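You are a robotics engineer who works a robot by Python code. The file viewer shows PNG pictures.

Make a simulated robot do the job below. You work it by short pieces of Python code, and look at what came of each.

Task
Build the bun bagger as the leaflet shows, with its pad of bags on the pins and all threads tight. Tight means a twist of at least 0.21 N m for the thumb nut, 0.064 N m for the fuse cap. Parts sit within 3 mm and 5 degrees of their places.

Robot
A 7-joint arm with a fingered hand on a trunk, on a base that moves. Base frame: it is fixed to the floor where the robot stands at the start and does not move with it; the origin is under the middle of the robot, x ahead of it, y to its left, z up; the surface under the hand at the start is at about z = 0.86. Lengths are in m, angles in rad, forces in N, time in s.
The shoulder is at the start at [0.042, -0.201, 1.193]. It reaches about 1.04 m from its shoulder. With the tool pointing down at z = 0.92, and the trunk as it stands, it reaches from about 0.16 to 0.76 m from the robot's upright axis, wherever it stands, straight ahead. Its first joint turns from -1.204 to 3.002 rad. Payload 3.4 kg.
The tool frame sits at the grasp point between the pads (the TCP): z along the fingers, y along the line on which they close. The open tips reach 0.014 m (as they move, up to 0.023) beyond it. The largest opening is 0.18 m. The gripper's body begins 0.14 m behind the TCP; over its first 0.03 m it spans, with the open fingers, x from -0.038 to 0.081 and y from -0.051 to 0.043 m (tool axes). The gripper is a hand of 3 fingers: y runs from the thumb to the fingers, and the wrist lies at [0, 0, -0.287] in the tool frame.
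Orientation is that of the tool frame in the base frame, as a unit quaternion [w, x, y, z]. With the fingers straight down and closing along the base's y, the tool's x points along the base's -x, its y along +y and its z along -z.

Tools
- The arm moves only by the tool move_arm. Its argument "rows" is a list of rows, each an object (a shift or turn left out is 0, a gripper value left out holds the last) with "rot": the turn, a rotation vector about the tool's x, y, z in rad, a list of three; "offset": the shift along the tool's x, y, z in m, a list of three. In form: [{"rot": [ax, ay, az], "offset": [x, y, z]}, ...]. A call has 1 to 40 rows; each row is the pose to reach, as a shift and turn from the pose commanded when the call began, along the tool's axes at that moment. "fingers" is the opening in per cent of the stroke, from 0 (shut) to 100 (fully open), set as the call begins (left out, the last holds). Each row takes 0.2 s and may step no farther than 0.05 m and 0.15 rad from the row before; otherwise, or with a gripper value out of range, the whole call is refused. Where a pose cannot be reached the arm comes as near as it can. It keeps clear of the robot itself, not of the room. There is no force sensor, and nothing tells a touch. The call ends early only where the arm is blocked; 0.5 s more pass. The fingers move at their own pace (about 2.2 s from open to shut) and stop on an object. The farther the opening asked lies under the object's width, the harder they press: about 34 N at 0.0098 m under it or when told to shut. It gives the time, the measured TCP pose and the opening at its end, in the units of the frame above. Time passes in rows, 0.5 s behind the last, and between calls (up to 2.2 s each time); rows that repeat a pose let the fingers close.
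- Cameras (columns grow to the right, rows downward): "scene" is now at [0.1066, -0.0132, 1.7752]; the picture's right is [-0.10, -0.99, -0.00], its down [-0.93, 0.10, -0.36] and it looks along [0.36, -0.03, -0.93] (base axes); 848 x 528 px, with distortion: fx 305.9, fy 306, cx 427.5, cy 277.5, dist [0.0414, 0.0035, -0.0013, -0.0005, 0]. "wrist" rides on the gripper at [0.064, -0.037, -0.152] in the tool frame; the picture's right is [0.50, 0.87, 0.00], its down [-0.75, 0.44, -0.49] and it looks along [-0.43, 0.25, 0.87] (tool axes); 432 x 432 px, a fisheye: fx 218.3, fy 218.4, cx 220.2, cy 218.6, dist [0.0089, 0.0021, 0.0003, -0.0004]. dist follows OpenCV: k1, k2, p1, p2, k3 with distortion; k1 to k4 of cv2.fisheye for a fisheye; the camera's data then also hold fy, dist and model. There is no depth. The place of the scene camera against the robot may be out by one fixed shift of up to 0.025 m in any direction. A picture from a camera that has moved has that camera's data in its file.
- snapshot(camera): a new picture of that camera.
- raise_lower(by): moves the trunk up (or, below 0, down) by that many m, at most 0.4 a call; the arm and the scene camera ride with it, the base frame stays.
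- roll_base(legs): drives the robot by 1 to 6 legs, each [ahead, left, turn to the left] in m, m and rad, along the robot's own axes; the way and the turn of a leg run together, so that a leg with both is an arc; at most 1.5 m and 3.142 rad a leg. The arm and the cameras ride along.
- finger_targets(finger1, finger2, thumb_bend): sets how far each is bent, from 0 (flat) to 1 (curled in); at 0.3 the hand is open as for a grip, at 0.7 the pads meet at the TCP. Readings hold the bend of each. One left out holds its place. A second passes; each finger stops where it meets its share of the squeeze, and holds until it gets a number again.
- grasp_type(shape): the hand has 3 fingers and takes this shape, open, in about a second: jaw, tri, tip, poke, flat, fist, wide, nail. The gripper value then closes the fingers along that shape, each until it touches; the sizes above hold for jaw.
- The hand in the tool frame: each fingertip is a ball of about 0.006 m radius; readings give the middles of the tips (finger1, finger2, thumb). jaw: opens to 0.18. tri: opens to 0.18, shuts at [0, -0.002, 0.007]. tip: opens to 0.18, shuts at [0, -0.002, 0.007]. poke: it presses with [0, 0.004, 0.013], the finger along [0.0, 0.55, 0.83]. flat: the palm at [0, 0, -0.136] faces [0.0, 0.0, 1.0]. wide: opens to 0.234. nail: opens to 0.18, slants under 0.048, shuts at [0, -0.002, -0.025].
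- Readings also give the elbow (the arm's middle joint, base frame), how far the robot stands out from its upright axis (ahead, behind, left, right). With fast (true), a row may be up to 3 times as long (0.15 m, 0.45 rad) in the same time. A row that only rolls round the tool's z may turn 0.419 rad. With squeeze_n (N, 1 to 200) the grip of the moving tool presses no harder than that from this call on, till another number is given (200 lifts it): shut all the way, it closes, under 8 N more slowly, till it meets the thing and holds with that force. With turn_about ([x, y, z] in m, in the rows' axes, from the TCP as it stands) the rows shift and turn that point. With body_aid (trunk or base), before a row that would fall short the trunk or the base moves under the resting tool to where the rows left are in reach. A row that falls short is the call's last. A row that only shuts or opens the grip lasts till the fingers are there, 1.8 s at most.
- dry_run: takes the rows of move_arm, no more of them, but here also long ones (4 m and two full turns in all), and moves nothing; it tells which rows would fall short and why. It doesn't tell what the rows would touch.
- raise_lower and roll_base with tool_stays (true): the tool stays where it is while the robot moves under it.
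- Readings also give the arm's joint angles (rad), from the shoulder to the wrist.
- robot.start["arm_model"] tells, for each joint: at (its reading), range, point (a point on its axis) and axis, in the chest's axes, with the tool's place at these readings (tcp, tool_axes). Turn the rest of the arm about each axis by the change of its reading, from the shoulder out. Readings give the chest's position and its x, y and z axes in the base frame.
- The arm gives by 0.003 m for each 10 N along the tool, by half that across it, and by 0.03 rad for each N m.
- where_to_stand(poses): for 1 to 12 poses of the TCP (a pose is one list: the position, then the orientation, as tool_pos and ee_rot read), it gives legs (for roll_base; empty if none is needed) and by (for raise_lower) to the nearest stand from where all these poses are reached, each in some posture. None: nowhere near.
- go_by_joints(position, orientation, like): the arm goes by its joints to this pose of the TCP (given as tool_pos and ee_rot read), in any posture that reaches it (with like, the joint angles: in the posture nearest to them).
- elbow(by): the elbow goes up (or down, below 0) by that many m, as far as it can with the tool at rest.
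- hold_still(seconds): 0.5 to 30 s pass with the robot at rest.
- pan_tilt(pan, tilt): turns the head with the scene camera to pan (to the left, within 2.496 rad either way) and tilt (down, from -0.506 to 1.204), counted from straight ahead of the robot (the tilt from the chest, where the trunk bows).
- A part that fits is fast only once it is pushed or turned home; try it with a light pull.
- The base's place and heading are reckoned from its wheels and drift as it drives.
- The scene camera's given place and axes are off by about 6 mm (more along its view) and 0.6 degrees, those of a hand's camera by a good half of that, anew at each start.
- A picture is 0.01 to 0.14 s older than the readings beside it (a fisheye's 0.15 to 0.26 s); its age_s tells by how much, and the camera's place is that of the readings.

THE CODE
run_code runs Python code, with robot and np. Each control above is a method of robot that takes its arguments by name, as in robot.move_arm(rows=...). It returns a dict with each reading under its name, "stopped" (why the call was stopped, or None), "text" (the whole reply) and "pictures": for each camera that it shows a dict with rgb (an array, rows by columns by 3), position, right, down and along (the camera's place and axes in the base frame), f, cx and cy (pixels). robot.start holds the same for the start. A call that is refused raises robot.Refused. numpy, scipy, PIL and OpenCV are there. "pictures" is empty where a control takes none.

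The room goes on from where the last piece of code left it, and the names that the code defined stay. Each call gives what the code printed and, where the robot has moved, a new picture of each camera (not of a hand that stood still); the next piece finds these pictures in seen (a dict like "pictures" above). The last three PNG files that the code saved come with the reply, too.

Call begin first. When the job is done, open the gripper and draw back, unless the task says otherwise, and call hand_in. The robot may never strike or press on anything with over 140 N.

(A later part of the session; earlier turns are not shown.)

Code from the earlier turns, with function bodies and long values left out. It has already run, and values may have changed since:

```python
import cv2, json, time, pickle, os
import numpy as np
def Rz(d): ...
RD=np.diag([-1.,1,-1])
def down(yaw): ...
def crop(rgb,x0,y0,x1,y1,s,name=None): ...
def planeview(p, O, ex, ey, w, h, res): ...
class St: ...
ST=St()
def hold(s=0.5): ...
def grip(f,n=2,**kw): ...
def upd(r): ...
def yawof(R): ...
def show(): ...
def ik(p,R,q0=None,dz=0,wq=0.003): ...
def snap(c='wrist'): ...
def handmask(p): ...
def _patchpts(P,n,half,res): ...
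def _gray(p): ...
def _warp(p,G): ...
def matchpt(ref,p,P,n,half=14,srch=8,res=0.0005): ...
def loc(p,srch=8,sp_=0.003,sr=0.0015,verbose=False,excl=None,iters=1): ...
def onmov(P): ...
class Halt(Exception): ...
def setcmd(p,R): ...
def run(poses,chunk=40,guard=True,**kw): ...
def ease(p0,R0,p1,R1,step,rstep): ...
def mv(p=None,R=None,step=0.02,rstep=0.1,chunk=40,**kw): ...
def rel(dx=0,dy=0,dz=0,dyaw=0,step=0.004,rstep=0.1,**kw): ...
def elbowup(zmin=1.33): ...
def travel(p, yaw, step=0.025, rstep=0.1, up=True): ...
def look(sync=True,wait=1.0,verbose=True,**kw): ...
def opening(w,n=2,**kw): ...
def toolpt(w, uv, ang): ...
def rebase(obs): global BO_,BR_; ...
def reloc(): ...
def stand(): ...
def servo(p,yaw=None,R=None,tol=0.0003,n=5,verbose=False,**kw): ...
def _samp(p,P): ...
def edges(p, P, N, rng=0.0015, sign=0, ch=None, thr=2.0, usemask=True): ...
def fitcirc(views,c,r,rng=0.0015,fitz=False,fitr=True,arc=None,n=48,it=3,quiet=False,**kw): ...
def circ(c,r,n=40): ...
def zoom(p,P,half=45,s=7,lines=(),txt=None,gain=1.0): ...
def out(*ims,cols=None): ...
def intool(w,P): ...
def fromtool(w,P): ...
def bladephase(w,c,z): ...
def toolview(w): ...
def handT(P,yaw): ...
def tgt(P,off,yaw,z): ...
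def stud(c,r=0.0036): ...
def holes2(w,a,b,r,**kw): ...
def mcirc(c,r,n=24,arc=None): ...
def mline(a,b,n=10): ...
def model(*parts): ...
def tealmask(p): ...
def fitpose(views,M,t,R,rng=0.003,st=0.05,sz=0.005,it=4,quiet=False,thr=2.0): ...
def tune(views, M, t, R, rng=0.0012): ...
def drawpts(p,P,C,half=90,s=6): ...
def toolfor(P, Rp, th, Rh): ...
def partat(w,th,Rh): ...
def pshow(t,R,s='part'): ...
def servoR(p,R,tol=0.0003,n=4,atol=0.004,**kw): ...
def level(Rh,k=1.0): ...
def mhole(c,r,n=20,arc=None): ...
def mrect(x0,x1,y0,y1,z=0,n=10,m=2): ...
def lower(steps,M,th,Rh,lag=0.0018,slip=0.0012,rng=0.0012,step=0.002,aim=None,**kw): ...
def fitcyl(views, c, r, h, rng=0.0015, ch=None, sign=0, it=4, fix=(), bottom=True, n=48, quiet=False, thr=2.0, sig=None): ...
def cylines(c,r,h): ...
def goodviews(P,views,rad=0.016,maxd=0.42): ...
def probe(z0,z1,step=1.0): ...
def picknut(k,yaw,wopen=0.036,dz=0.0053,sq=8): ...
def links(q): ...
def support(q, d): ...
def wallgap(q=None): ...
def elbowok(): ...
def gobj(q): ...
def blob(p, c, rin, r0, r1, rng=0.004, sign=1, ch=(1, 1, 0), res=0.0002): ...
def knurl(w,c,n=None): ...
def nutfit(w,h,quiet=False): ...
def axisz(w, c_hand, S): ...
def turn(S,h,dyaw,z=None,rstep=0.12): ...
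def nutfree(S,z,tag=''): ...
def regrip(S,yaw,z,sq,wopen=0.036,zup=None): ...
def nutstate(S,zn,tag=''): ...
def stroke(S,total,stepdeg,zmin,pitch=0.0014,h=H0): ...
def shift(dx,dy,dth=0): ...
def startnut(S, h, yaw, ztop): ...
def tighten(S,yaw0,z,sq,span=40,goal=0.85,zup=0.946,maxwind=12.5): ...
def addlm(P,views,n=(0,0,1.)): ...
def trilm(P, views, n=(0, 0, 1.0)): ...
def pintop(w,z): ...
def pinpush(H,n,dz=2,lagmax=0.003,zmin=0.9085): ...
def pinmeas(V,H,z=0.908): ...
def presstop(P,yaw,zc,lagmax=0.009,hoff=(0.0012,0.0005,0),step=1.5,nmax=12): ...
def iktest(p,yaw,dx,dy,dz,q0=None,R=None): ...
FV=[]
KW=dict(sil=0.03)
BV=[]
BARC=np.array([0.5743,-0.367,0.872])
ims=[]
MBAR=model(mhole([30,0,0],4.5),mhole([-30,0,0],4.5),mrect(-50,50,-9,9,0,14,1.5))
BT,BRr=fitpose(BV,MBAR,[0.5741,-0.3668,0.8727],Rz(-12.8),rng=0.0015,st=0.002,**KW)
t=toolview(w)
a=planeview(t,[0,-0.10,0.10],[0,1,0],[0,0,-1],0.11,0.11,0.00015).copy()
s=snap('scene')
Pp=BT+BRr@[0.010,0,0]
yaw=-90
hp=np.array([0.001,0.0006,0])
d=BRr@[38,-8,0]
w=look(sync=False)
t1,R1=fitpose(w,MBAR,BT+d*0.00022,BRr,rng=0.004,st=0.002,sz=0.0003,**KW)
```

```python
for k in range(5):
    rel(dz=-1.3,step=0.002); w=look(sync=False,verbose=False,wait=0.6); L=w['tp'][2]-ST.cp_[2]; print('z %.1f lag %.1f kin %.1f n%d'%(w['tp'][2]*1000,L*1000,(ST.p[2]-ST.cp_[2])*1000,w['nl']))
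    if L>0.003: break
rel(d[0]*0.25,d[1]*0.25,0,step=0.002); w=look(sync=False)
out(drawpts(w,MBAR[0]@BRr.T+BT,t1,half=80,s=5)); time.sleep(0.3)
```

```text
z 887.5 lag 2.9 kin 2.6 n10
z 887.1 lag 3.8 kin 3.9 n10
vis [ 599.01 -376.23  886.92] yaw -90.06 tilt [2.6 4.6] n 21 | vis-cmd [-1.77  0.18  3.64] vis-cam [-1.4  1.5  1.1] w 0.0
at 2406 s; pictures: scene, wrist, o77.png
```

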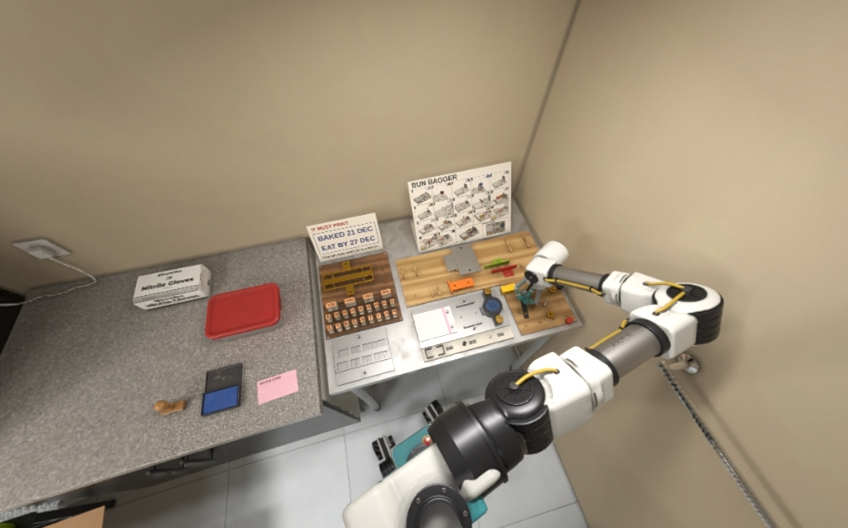

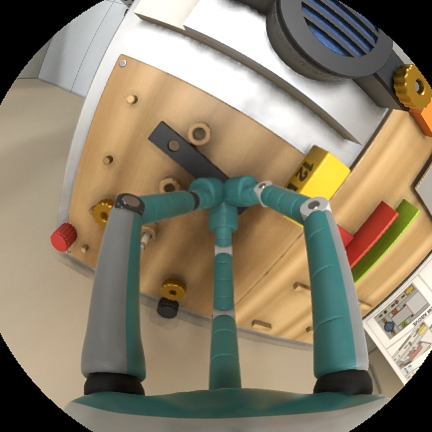

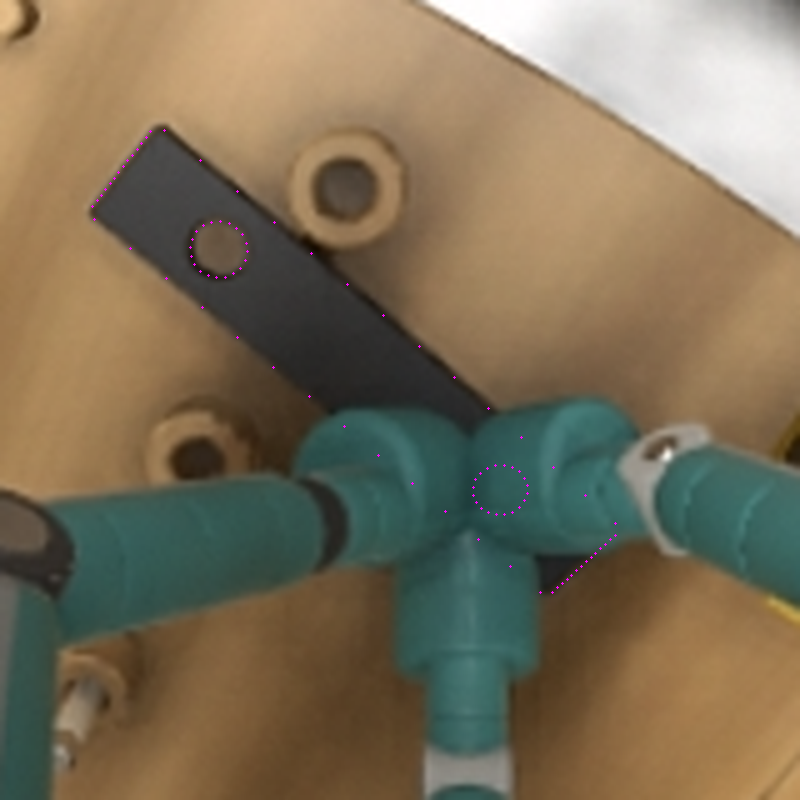

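```python
rel(dz=12,step=0.004); mv([ST.cp_[0],ST.cp_[1],0.97],step=0.015); w=look()
upd(robot.grasp_type(shape='nail')); opening(0.033,n=2,squeeze_n=5); hold(0.5); print(ST.tips*1000)
yaw=-42.9; G=BT+BRr@[0.0387,0,0]; hp=np.array([0.001,0.0006,0])
travel(tgt(G,hp,yaw,0.92),yaw); w=look(); BT,BRr=fitpose(w,MBAR,BT,BRr,rng=0.003,st=0.002,sz=0.0003,**KW)
G=BT+BRr@[0.0387,0,0]; mv(tgt(G,hp,yaw,0.875),step=0.008); w=look(); 
mv(tgt(G,hp,yaw,0.862),step=0.005); w=servoR(tgt(G,hp,yaw,0.860),down(yaw),tol=0.0005,n=2,atol=0.02); t1,R1=fitpose(w,MBAR,BT,BRr,rng=0.002,st=0.002,sz=0.0003,**KW); show(); print(wallgap())
out(drawpts(w,MBAR[0]@R1.T+t1,t1+R1@[0.02,0,0],half=100,s=5)); time.sleep(0.3)
```

```text
vis [ 601.71 -376.98  970.4 ] yaw -90.08 tilt [3.8 2.2] n 13 | vis-cmd [ 0.93 -0.57  0.4 ] vis-cam [-0.8  2.  -0.3] w 0.0
[[ 20.3  11.7 -24. ]
 [-19.8  10.5 -25.6]
 [ -0.4 -22.3 -24.5]]
vis [ 609.62 -374.41  919.78] yaw -42.93 tilt [-0.4  1.4] n 8 | vis-cmd [-1.03  0.8  -0.22] vis-cam [ 0.7  1.7 -0.7] w 0.0332
pose [ 574.13 -366.88  873.1 ] yaw -12.86 lean(deg) [ 0.02 -0.01] n 78 med 0.11 sd [0.11 0.11 0.13] [0.08 0.07 0.21]
vis [ 609.41 -375.77  875.34] yaw -42.88 tilt [-1.4  0.6] n 8 | vis-cmd [-1.31 -0.51  0.34] vis-cam [-1.   1.8  2.5] w 0.0332
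servo 1 err [ 0.03 -0.21  0.23] ang [-1.  -0.2 -1. ] n 9
pose [ 573.97 -366.82  873.86] yaw -12.79 lean(deg) [-0.03  0.  ] n 75 med 0.16 sd [0.11 0.11 0.1 ] [0.06 0.05 0.15]
p [ 611.4 -379.3  859.7] yaw -42.9 z [-0.002  0.001 -1.   ] w 0.0332 q [ 0.95  1.66 -1.64  1.84  1.4  -0.9  -0.3 ] elb [ 0.32  -0.425  1.378] trunk [-0.482, 0.061] t 2423.8
(np.float64(0.05465200962510364), 'elbow')
at 2424 s; pictures: scene, wrist, o78.png
```

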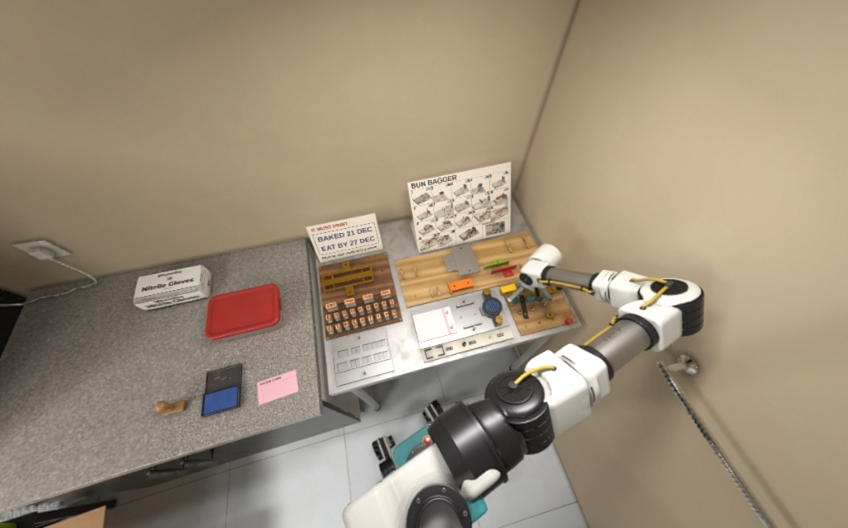

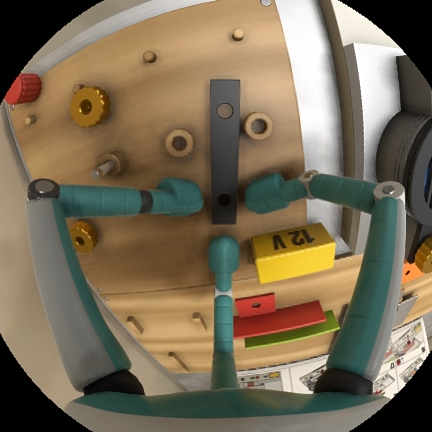

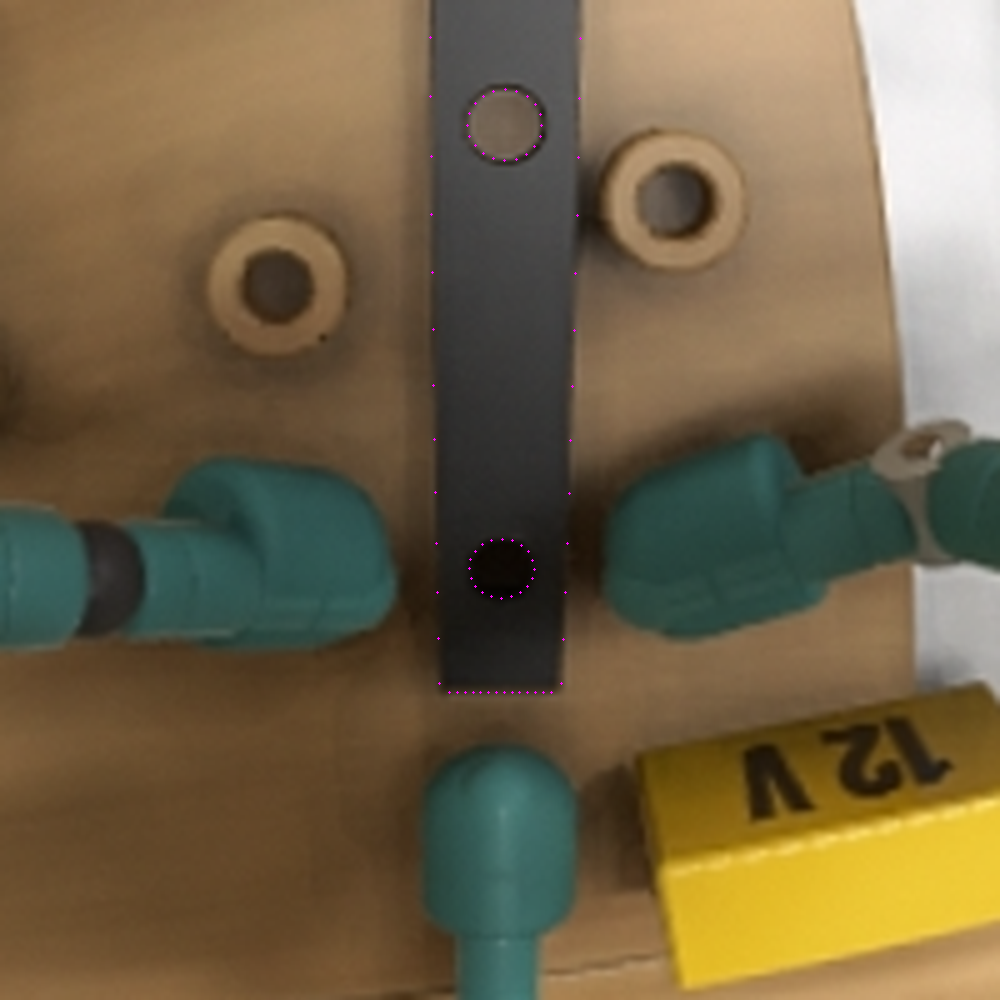

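```python
def touch(step=1.3,lag=0.0013,n=12):
    log=[]
    for k in range(n):
        rel(dz=-step,step=0.002); w=look(sync=False,verbose=False,wait=0.6); L=w['tp'][2]-ST.cp_[2]; log.append((round(float(w['tp'][2]*1000),1),round(float(L*1000),1),round(float(ST.tips[:,2].mean()*1000),1),w['nl']))
        if L>lag: break
    print('(z,lag,tipz,n)',log); return w,L
rel(dz=-3,step=0.002); w,L=touch(n=8)
t1,R1=fitpose(w,MBAR,t1,R1,rng=0.002,st=0.002,sz=0.0003,**KW)
Rv=w['tR']@RD; th=Rv.T@(t1-w['tp']); Rh=Rv.T@R1; pshow(th,Rh,'before')
rel(dz=max(0,L*1000-0.6)); grip(0,n=1,squeeze_n=5); hold(1.5); print(ST.w,ST.tips*1000)
w=look(sync=False); th,Rh=fitpose(toolview(w),MBAR,th,Rh,rng=0.003,**KW)
out(drawpts(toolview(w),MBAR[0]@Rh.T+th,th+Rh@[0.02,0,0],half=100,s=5)); time.sleep(0.3)
```

```text
(z,lag,tipz,n) [(856.3, 0.8, -24.7, 8), (854.0, -0.2, -24.7, 5), (852.8, -0.1, -24.7, 6), (851.9, 0.4, -24.7, 7), (851.6, 1.4, -24.7, 7)]
pose [ 574.03 -366.54  874.31] yaw -12.83 lean(deg) [-0.07  0.01] n 74 med 0.14 sd [0.11 0.11 0.09] [0.05 0.05 0.14]
before [-32.23 -19.03  22.61] yaw 30.08 lean [-0.2  -0.01]
0.018 [[ 13.1   7.8 -24.6]
 [-12.3   6.2 -25.9]
 [ -0.1 -15.1 -25.4]]
vis [ 611.04 -375.52  852.  ] yaw -42.90 tilt [-0.1 -1.2] n 5 | vis-cmd [ 0.35 -0.47  0.96] vis-cam [-0.   1.8  0.5] w 0.018
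pose [-34.25 -21.57  21.65] yaw 30.66 lean(deg) [0.49 0.88] n 54 med 0.09 sd [2.03 1.1  0.11] [0.09 0.07 0.26]
at 2435 s; pictures: scene, wrist, o79.png
```

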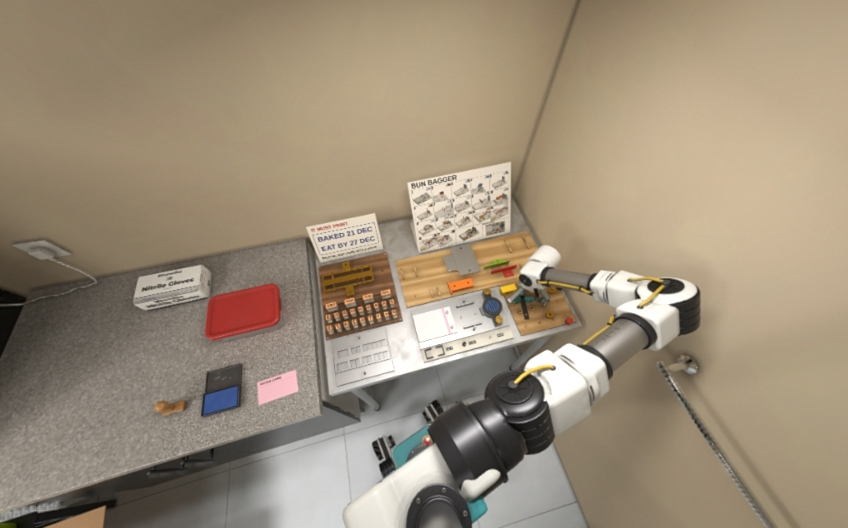

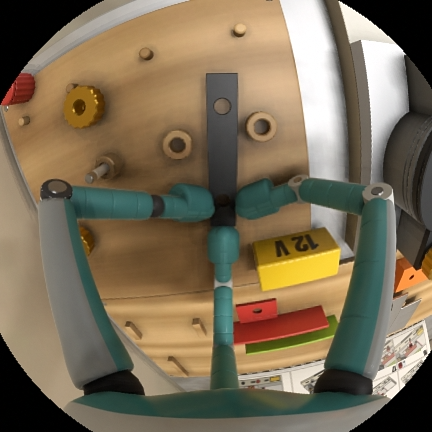

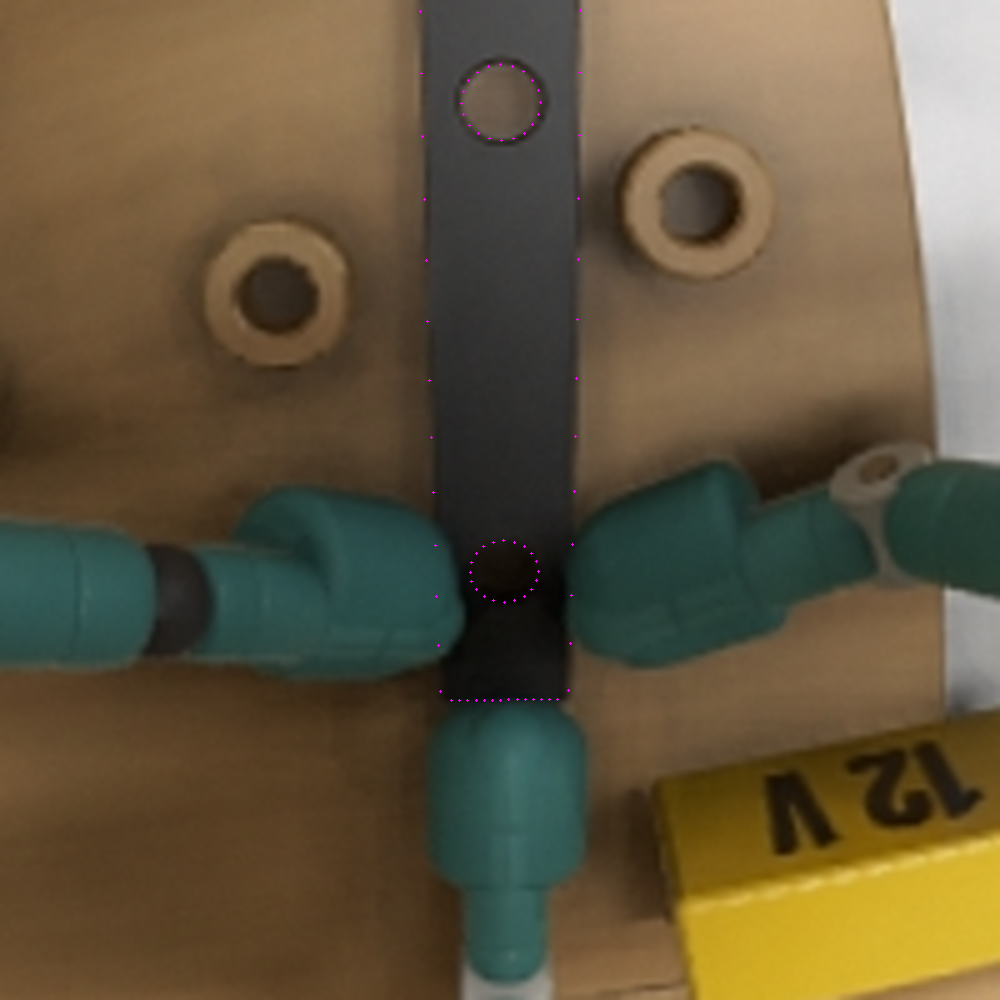

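```python
rel(dz=2.0); d=BRr@[41,-9,0]
rel(d[0]*0.3,d[1]*0.3,0,step=0.002); w=look(sync=False); t2,R2=fitpose(toolview(w),MBAR,th,Rh,rng=0.003,**KW); pshow(*partat(w,t2,R2)); print(ST.w)
if np.linalg.norm(t2-th)<0.003:
    rel(d[0]*0.7,d[1]*0.7,0,step=0.003); w=look(sync=False); t2,R2=fitpose(toolview(w),MBAR,t2,R2,rng=0.003,**KW); pshow(*partat(w,t2,R2)); print(ST.w)
out(drawpts(toolview(w),MBAR[0]@R2.T+t2,th+Rh@[0.02,0,0],half=100,s=5)); time.sleep(0.3)
```

```text
vis [ 621.57 -381.33  852.97] yaw -42.94 tilt [-0.7  1.8] n 8 | vis-cmd [-0.5  -0.91 -0.07] vis-cam [-0.8  1.8  0.4] w 0.0177
pose [-34.59 -21.72  20.58] yaw 30.18 lean(deg) [-0.68 -0.18] n 51 med 0.11 sd [2.04 1.16 0.11] [0.1  0.08 0.28]
part [ 581.47 -373.7   873.58] yaw -12.75 lean [-0.58  0.23]
0.0177
vis [ 648.29 -394.7   853.21] yaw -42.86 tilt [-3.7 -5.9] n 10 | vis-cmd [-0.36 -1.75  0.18] vis-cam [ 0.3  1.6 -0.7] w 0.0175
pose [-35.18 -21.11  20.29] yaw 28.87 lean(deg) [-0.58 -0.41] n 55 med 0.20 sd [2.13 1.13 0.14] [0.09 0.08 0.27]
part [ 608.23 -386.12  873.6 ] yaw -13.99 lean [-0.49  0.43]
0.0175
at 2443 s; pictures: scene, wrist, o80.png
```

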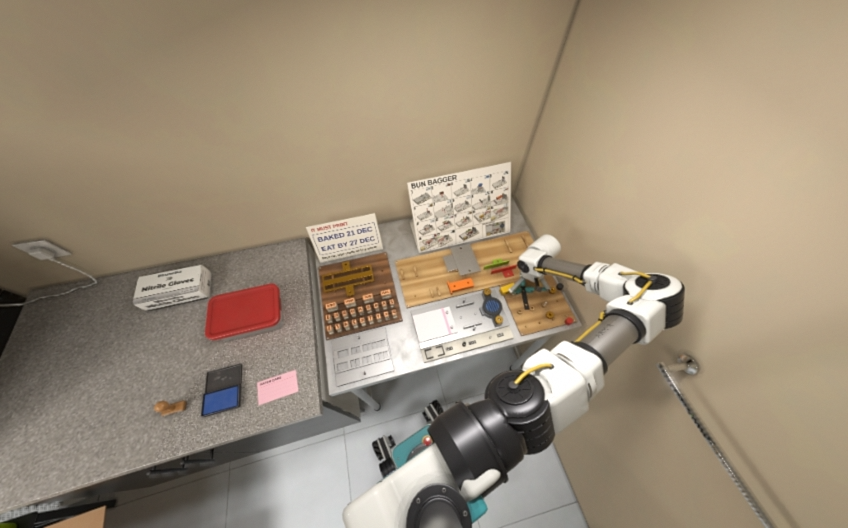

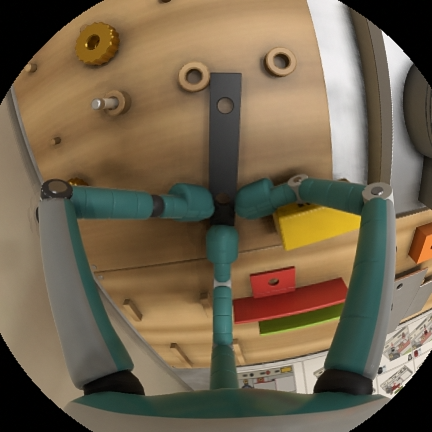

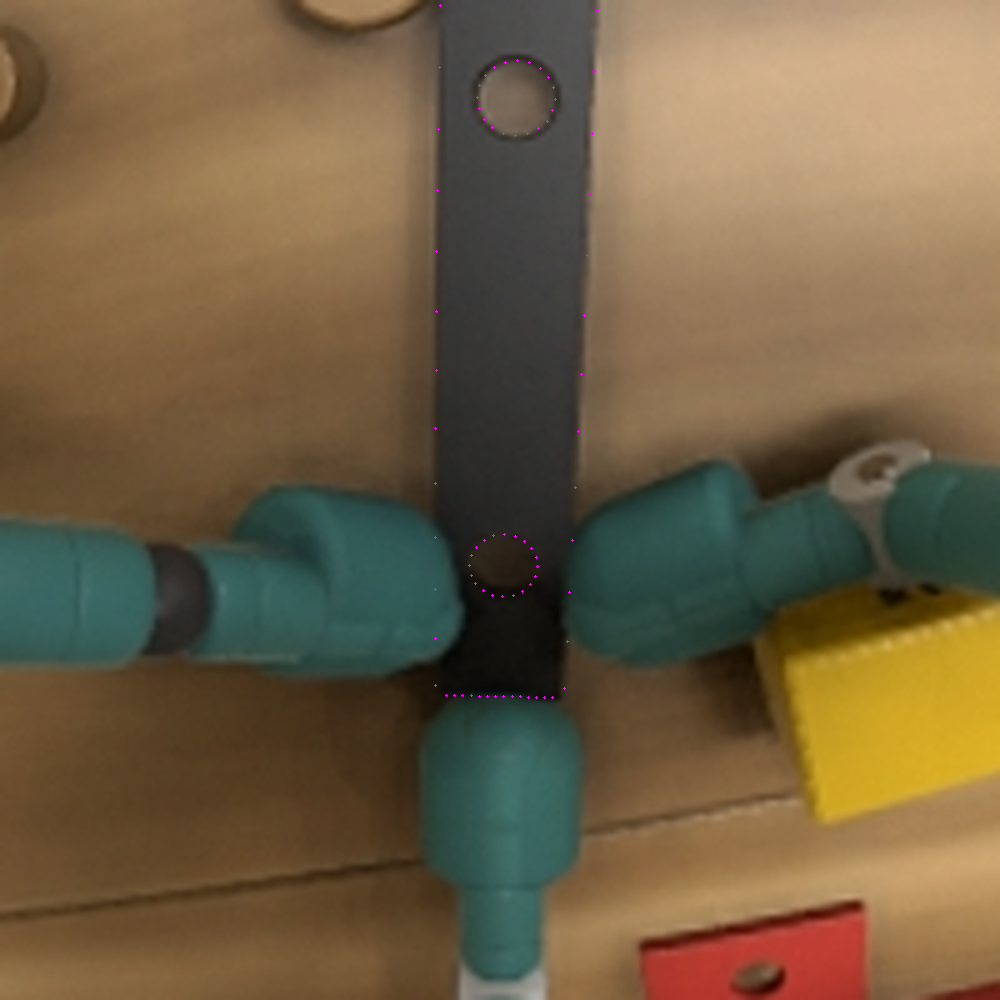

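```python
MBAT=model(mrect(-13,13,-30.2,30.2,0,12,2))
tb,Rb=fitpose([v for v in FV+BV if np.linalg.norm(v['position'][:2]-[0.653,-0.33])<0.17],MBAT,[0.653,-0.330,0.896],np.eye(3),rng=0.003,st=0.002)
def boxl(t,R,hx,hy,h):
    c=np.array([[-hx,-hy,0],[hx,-hy,0],[hx,hy,0],[-hx,hy,0],[-hx,-hy,0]]); L=[np.vstack([np.linspace(c[i],c[i+1],6) for i in range(4)])]
    L.append(L[0]-[0,0,h]); return [x@R.T+t for x in L]
print(ST.tips*1000,[(fromtool(w,x)*1000).round(1) for x in ST.tips])
out(zoom(w,tb,half=80,s=5,lines=boxl(tb,Rb,0.013,0.0302,0.027)),zoom(BV[-1],tb,half=80,s=5,lines=boxl(tb,Rb,0.013,0.0302,0.027)),zoom(snap('scene'),w['tp']+[0,0,0.04],half=40,s=10),cols=2); time.sleep(0.3)
```

```text
pose [ 653.17 -330.13  897.71] yaw 0.22 lean(deg) [-0.03  0.03] n 402 med 0.45 sd [0.1  0.11 0.14] [0.04 0.05 0.08]
[[ 13.1   7.8 -24.6]
 [-11.7   4.4 -26. ]
 [  0.1 -15.8 -24.9]] [array([ 644.1, -379.9,  877.7]), array([ 660. , -399.3,  879.2]), array([ 637.6, -406.1,  878.2])]
at 2443 s; pictures: o81.png
```

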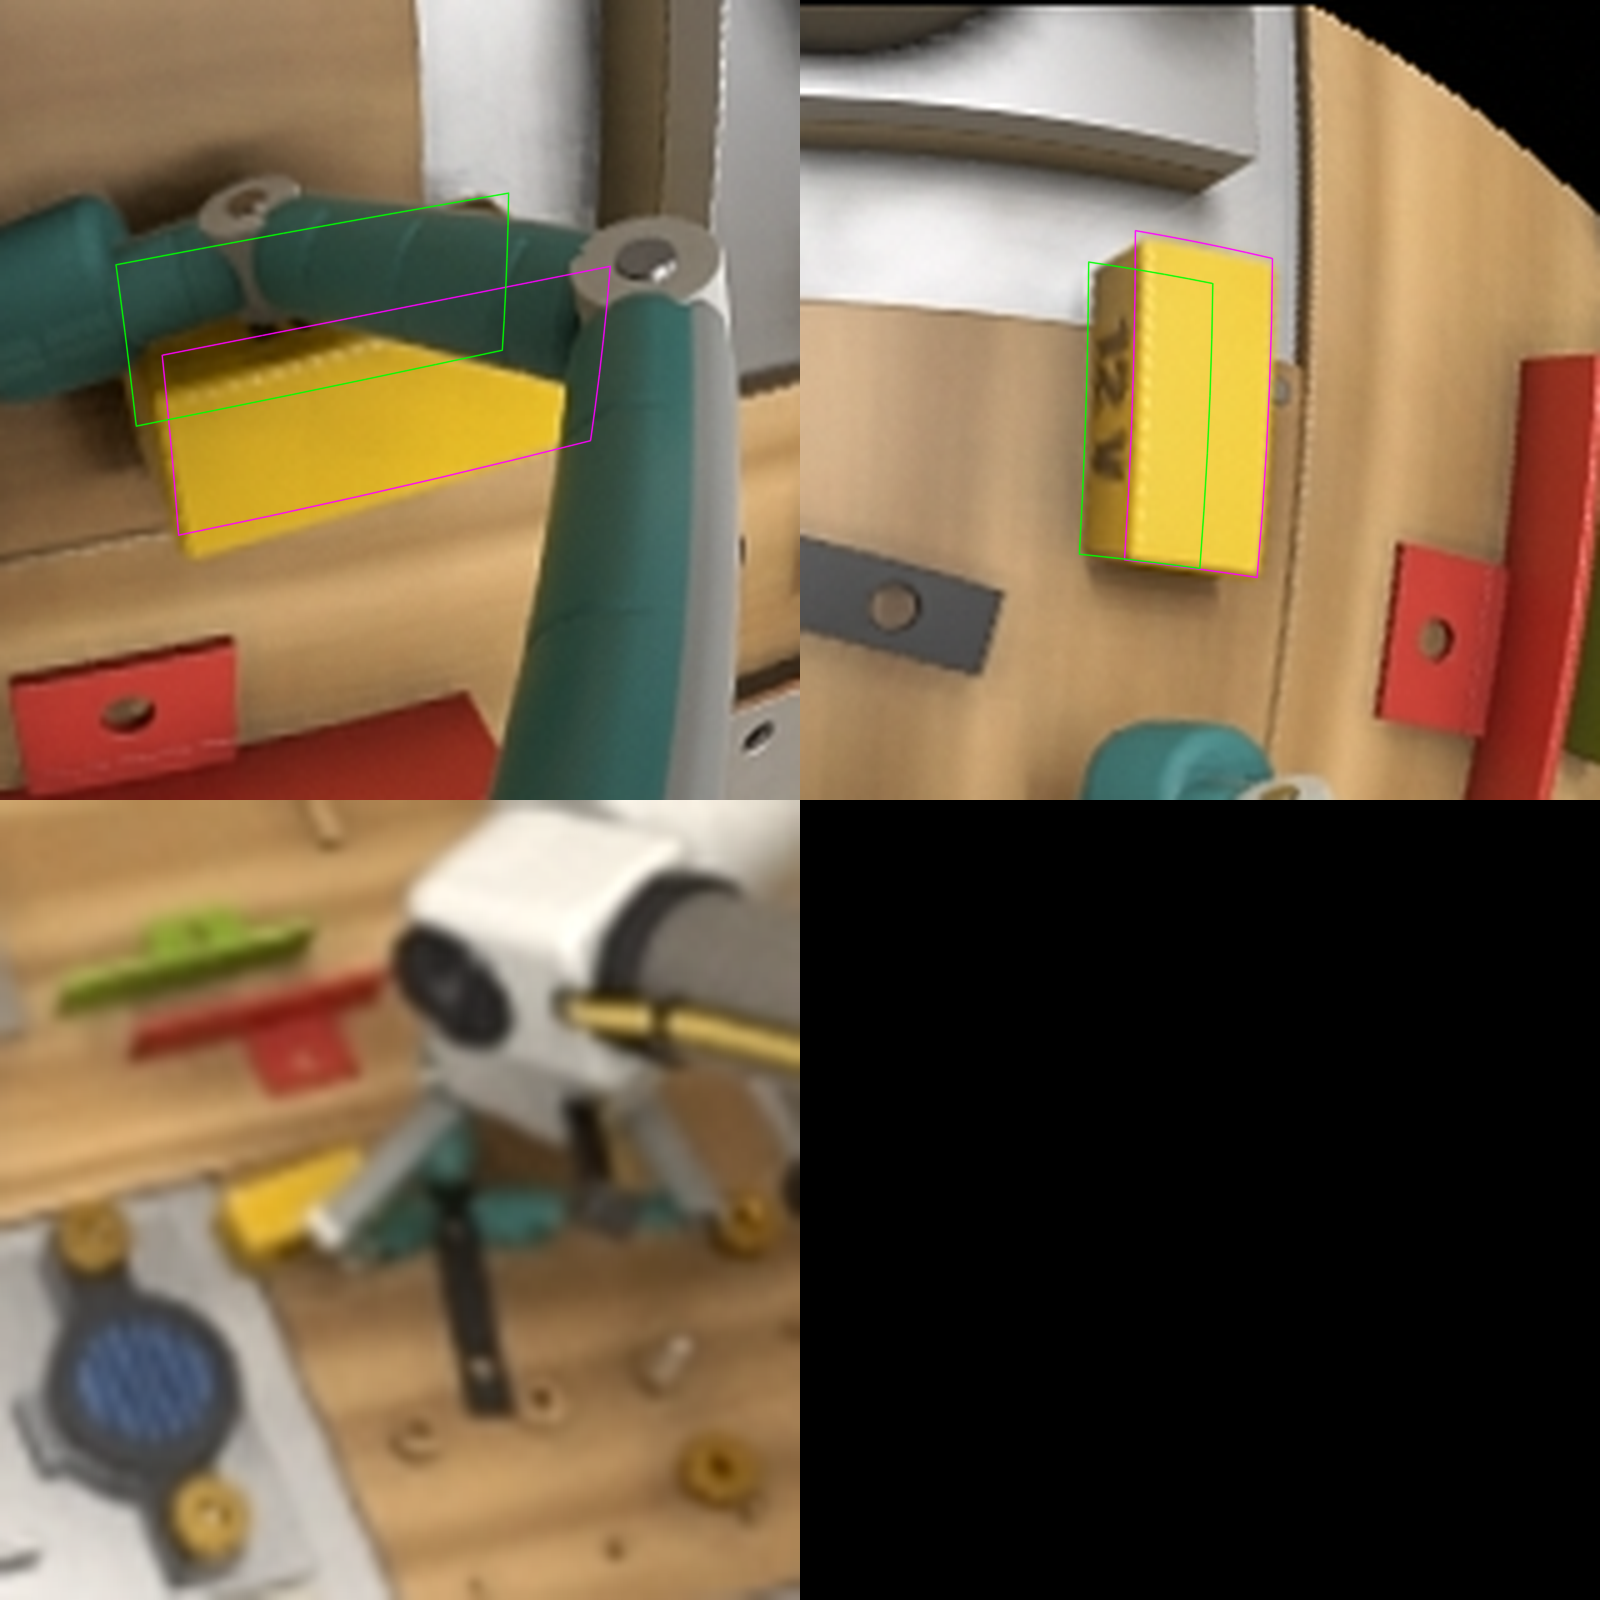

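```python
rel(dx=-9,dy=1.0,step=0.002); w=look(sync=False); t2,R2=fitpose(toolview(w),MBAR,t2,R2,rng=0.003,**KW); t1,R1=partat(w,t2,R2); pshow(t1,R1)
rel(dz=-1); opening(0.027,n=1); hold(0.6); rel(dz=10,step=0.003); rel(dz=40,step=0.01); w=look()
t1[2]=0.8738; t1,R1=fitpose(w,MBAR,t1,Rz(np.degrees(np.arctan2(R1[1,0],R1[0,0]))),rng=0.003,st=0.002,sz=0.0003,**KW)
out(zoom(w,[0.63,-0.36,0.88],half=110,s=4,lines=boxl(tb,Rb,0.013,0.0302,0.027)+boxl(t1,R1,0.05,0.009,0.005))); time.sleep(0.3)
```

```text
vis [ 639.14 -392.74  853.24] yaw -42.87 tilt [-3.2 -5.8] n 11 | vis-cmd [-0.51 -0.79  0.21] vis-cam [0.4 2.1 0.2] w 0.0176
pose [-35.23 -21.02  20.11] yaw 28.79 lean(deg) [-0.48 -0.55] n 56 med 0.16 sd [2.14 1.17 0.13] [0.09 0.08 0.28]
part [ 599.08 -384.05  873.43] yaw -14.07 lean [-0.54  0.26]
vis [ 640.33 -391.15  902.34] yaw -42.83 tilt [-3.8 -5.3] n 18 | vis-cmd [0.68 0.79 0.31] vis-cam [-0.8  0.7  0.4] w 0.0265
pose [ 599.39 -384.02  873.91] yaw -14.72 lean(deg) [0. 0.] n 79 med 0.20 sd [0.11 0.11 0.12] [0.07 0.07 0.2 ]
at 2452 s; pictures: scene, wrist, o82.png
```

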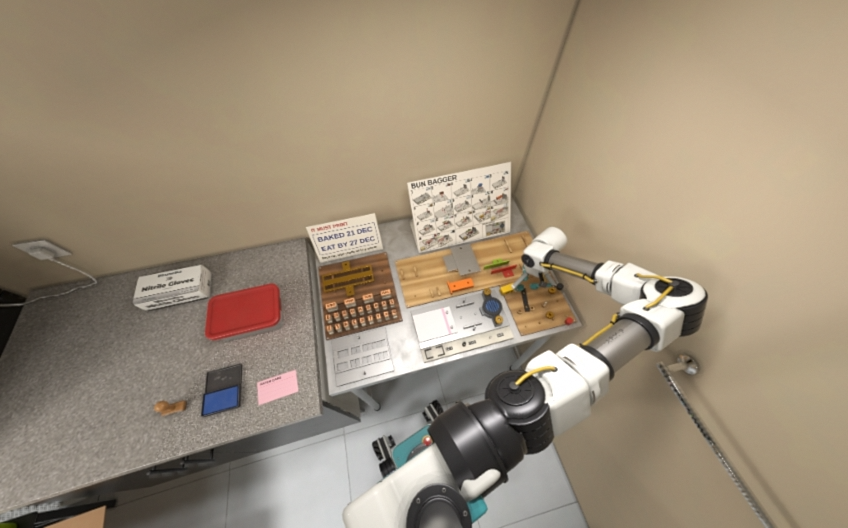

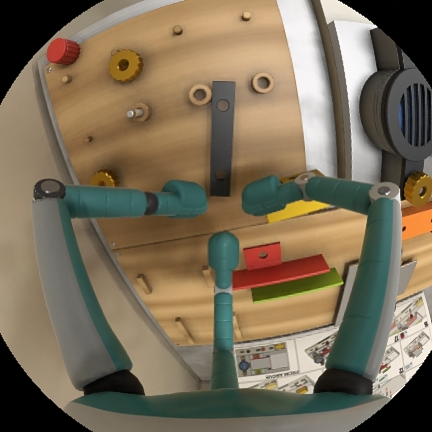

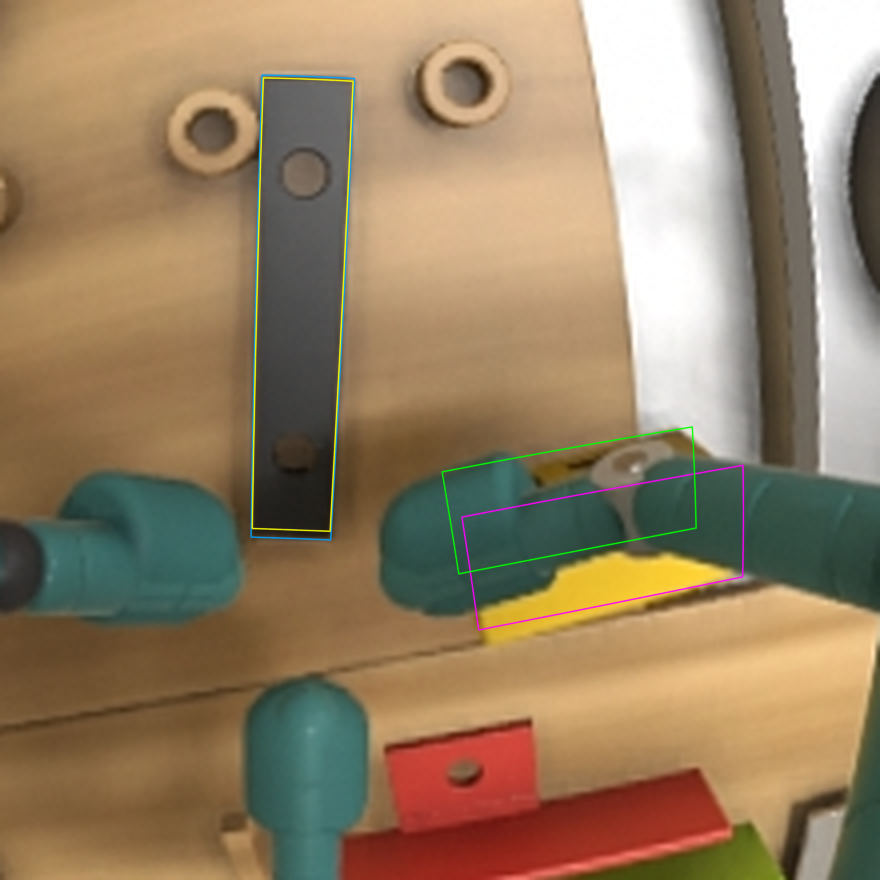

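```python
BT,BRr=t1.copy(),R1.copy(); yb=np.degrees(np.arctan2(BRr[1,0],BRr[0,0])); yaw=yb-180
opening(0.039,n=1); G=BT+BRr@[0.011,-0.0055,0]; hp=np.array([0.0008,0.0,0])
travel(tgt(G,hp,yaw,0.92),-43); travel(tgt(G,hp,yaw,0.92),yaw); w=look(); t1,R1=fitpose(w,MBAR,BT,BRr,rng=0.003,st=0.002,sz=0.0003,**KW)
mv(tgt(G,hp,yaw,0.875),step=0.008); w=look(); 
mv(tgt(G,hp,yaw,0.862),step=0.005); w=servoR(tgt(G,hp,yaw,0.860),down(yaw),tol=0.0005,n=2,atol=0.02); t1,R1=fitpose(w,MBAR,BT,BRr,rng=0.002,st=0.002,sz=0.0003,**KW); show(); print(wallgap())
rel(dz=-4,step=0.002); w,L=touch(n=6)
t1,R1=fitpose(w,MBAR,t1,R1,rng=0.002,st=0.002,sz=0.0003,**KW)
out(drawpts(w,MBAR[0]@R1.T+t1,t1+R1@[0.01,0,0],half=110,s=4)); time.sleep(0.3)
```

```text
vis [ 611.24 -393.02  919.97] yaw 165.36 tilt [3.4 5.6] n 12 | vis-cmd [ 1.84 -0.68 -0.03] vis-cam [1.  1.5 0.3] w 0.0391
pose [ 599.8  -383.61  873.78] yaw -14.72 lean(deg) [-0.03  0.01] n 44 med 0.14 sd [0.11 0.11 0.21] [0.19 0.11 0.28]
vis [ 608.35 -392.44  873.89] yaw 165.38 tilt [3.4 4.2] n 10 | vis-cmd [-1.05 -0.1  -1.11] vis-cam [-0.   1.8 -0.2] w 0.0391
servo 2 err [-0.26 -0.36 -0.29] ang [-5.5  4.8 -0.9] n 8
pose [ 600.23 -383.67  873.84] yaw -14.52 lean(deg) [-0.02  0.01] n 45 med 0.19 sd [0.11 0.11 0.2 ] [0.19 0.1  0.24]
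p [ 609.2 -394.9  858.8] yaw 165.3 z [ 0.003  0.007 -1.   ] w 0.0391 q [ 0.93  1.68 -1.61  1.83  1.44 -0.89  2.29] elb [ 0.315 -0.425  1.375] trunk [-0.477, 0.065] t 2470.9
(np.float64(0.05198769583524698), 'elbow')
(z,lag,tipz,n) [(854.7, -0.3, -24.8, 7), (852.8, -0.9, -24.8, 6), (852.2, -0.1, -24.8, 5), (850.1, -1.0, -24.8, 6), (849.7, -0.1, -24.8, 5), (849.4, 0.9, -25.0, 5)]
pose [ 600.07 -383.84  873.47] yaw -14.54 lean(deg) [-0.1   0.03] n 45 med 0.14 sd [0.11 0.11 0.14] [0.18 0.08 0.23]
at 2479 s; pictures: scene, wrist, o83.png
```

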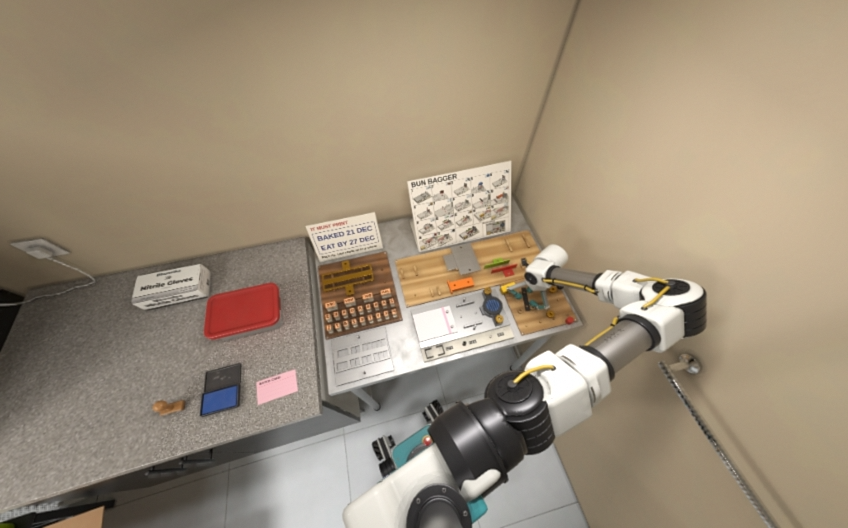

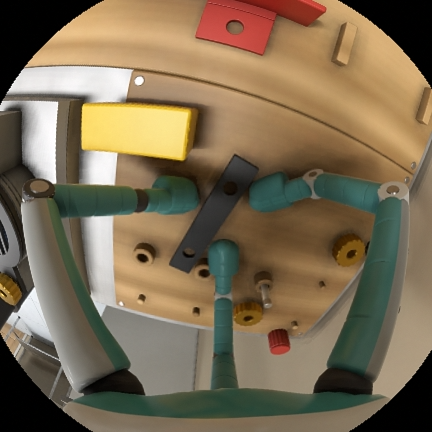

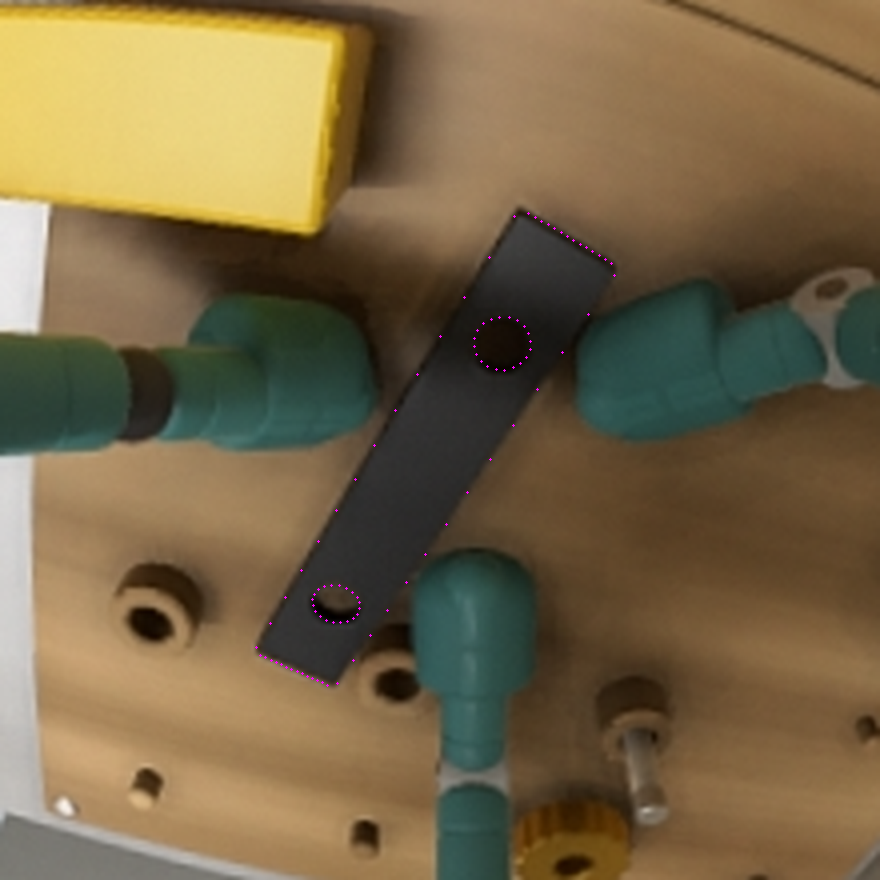

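```python
Rv=w['tR']@RD; th=Rv.T@(t1-w['tp']); Rh=Rv.T@R1; pshow(th,Rh,'before')
grip(0,n=1,squeeze_n=5); hold(1.5); print(ST.w,ST.tips*1000)
w0=look(sync=False); th,Rh=fitpose(toolview(w0),MBAR,th,Rh,rng=0.003,sz=0.001,st=0.02,**KW)
rel(dz=16,step=0.008); w=look(sync=False); print(ST.w); t2,R2=fitpose(toolview(w),MBAR,th,Rh,rng=0.003,**KW); pshow(*partat(w,t2,R2))
out(*[drawpts(toolview(v),MBAR[0]@Rh.T+th,th+Rh@[0.01,0,0],half=90,s=4) for v in (w0,w)]); time.sleep(0.3)
```

```text
before [10.54 -7.04 24.12] yaw -179.96 lean [-0.16 -0.37]
0.0178 [[  5.2   6.3 -24.4]
 [ -9.    6.  -25.9]
 [ -0.2 -20.  -25. ]]
vis [ 608.84 -393.86  850.06] yaw 165.38 tilt [3.9 6.4] n 5 | vis-cmd [-0.83 -1.89  1.56] vis-cam [ 1.4  2.2 -0.2] w 0.0175
pose [11.34 -8.64 24.05] yaw -179.99 lean(deg) [ 0.28 -0.49] n 38 med 0.10 sd [0.9  0.51 0.21] [0.33 0.21 0.72]
vis [ 608.26 -392.82  863.98] yaw 165.37 tilt [ 0.  -0.4] n 8 | vis-cmd [-1.41 -0.85 -0.52] vis-cam [-1.2  1.9 -0.5] w 0.0159
0.0159
pose [ 11.29 -10.08  27.35] yaw -178.95 lean(deg) [ 2.33 -1.38] n 19 med 0.37 sd [2.57 1.61 0.54] [0.89 0.5  1.9 ]
part [ 599.88 -380.21  891.32] yaw -13.58 lean [-1.91  1.95]
at 2485 s; pictures: scene, wrist, o84.png
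```

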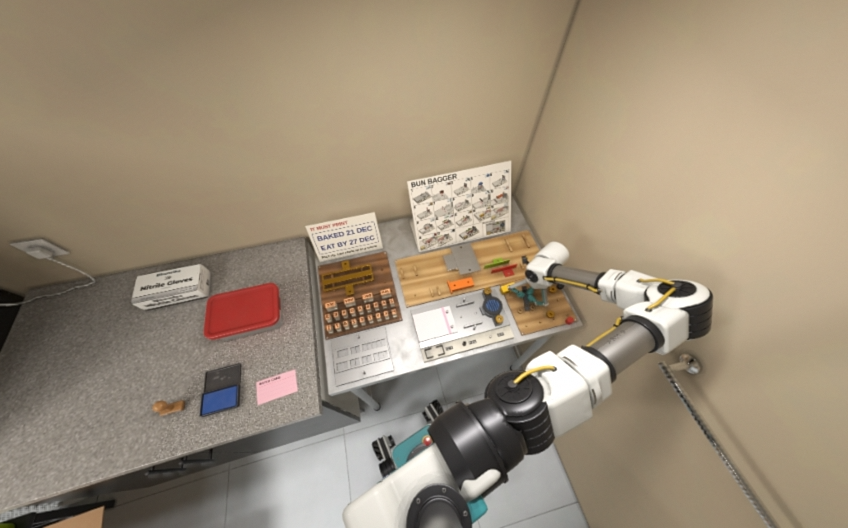

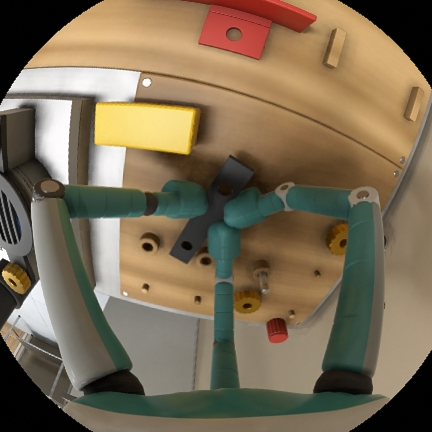

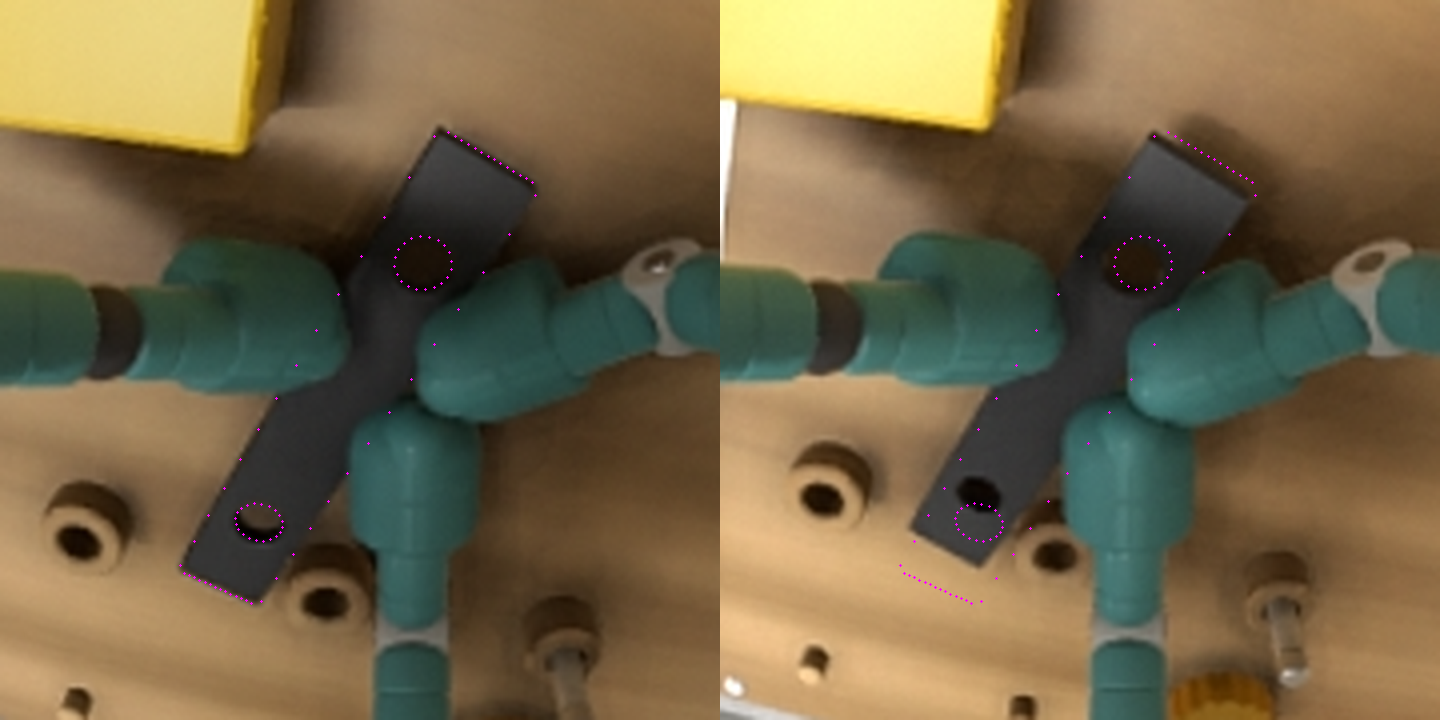

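```python
rel(dz=-8,step=0.003); rel(dz=-5.5,step=0.002); w=look(sync=False)
d=BRr@[9,0,0]; rel(d[0],d[1],0,step=0.002); w=look(sync=False); t2,R2=fitpose(toolview(w),MBAR,th,Rh,rng=0.004,sz=0.001,st=0.02,**KW); t1,R1=partat(w,t2,R2); pshow(t1,R1)
opening(0.033,n=1); hold(0.6); rel(dz=7,step=0.003); rel(-d[0],-d[1],0); w=look()
t1[2]=0.8737; t1,R1=fitpose(w,MBAR,t1,Rz(np.degrees(np.arctan2(R1[1,0],R1[0,0]))),rng=0.003,st=0.002,sz=0.0003,**KW)
out(drawpts(w,MBAR[0]@R1.T+t1,t1,half=110,s=4)); time.sleep(0.3)
```

```text
vis [ 608.23 -392.99  852.17] yaw 165.34 tilt [-0.9  0.1] n 6 | vis-cmd [-1.43 -1.01  1.18] vis-cam [1.2 2.  0.4] w 0.0159
vis [ 617.19 -395.48  852.2 ] yaw 165.52 tilt [0.4 0.8] n 6 | vis-cmd [-1.18 -1.21  1.21] vis-cam [ 0.6  2.6 -0.8] w 0.0162
pose [11.38 -9.94 23.31] yaw 179.91 lean(deg) [ 0.89 -0.96] n 40 med 0.18 sd [0.93 0.51 0.2 ] [0.34 0.21 0.75]
part [ 608.65 -383.02  875.52] yaw -14.57 lean [-0.64  1.11]
vis [ 608.32 -393.1   857.74] yaw 165.35 tilt [-0.6 -1.5] n 7 | vis-cmd [-1.34 -1.13 -0.26] vis-cam [0.8 2.2 0. ] w 0.0336
pose [ 608.07 -383.42  873.66] yaw -14.66 lean(deg) [-0.02  0.01] n 47 med 0.14 sd [0.11 0.11 0.15] [0.14 0.08 0.22]
at 2496 s; pictures: scene, wrist, o85.png
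```

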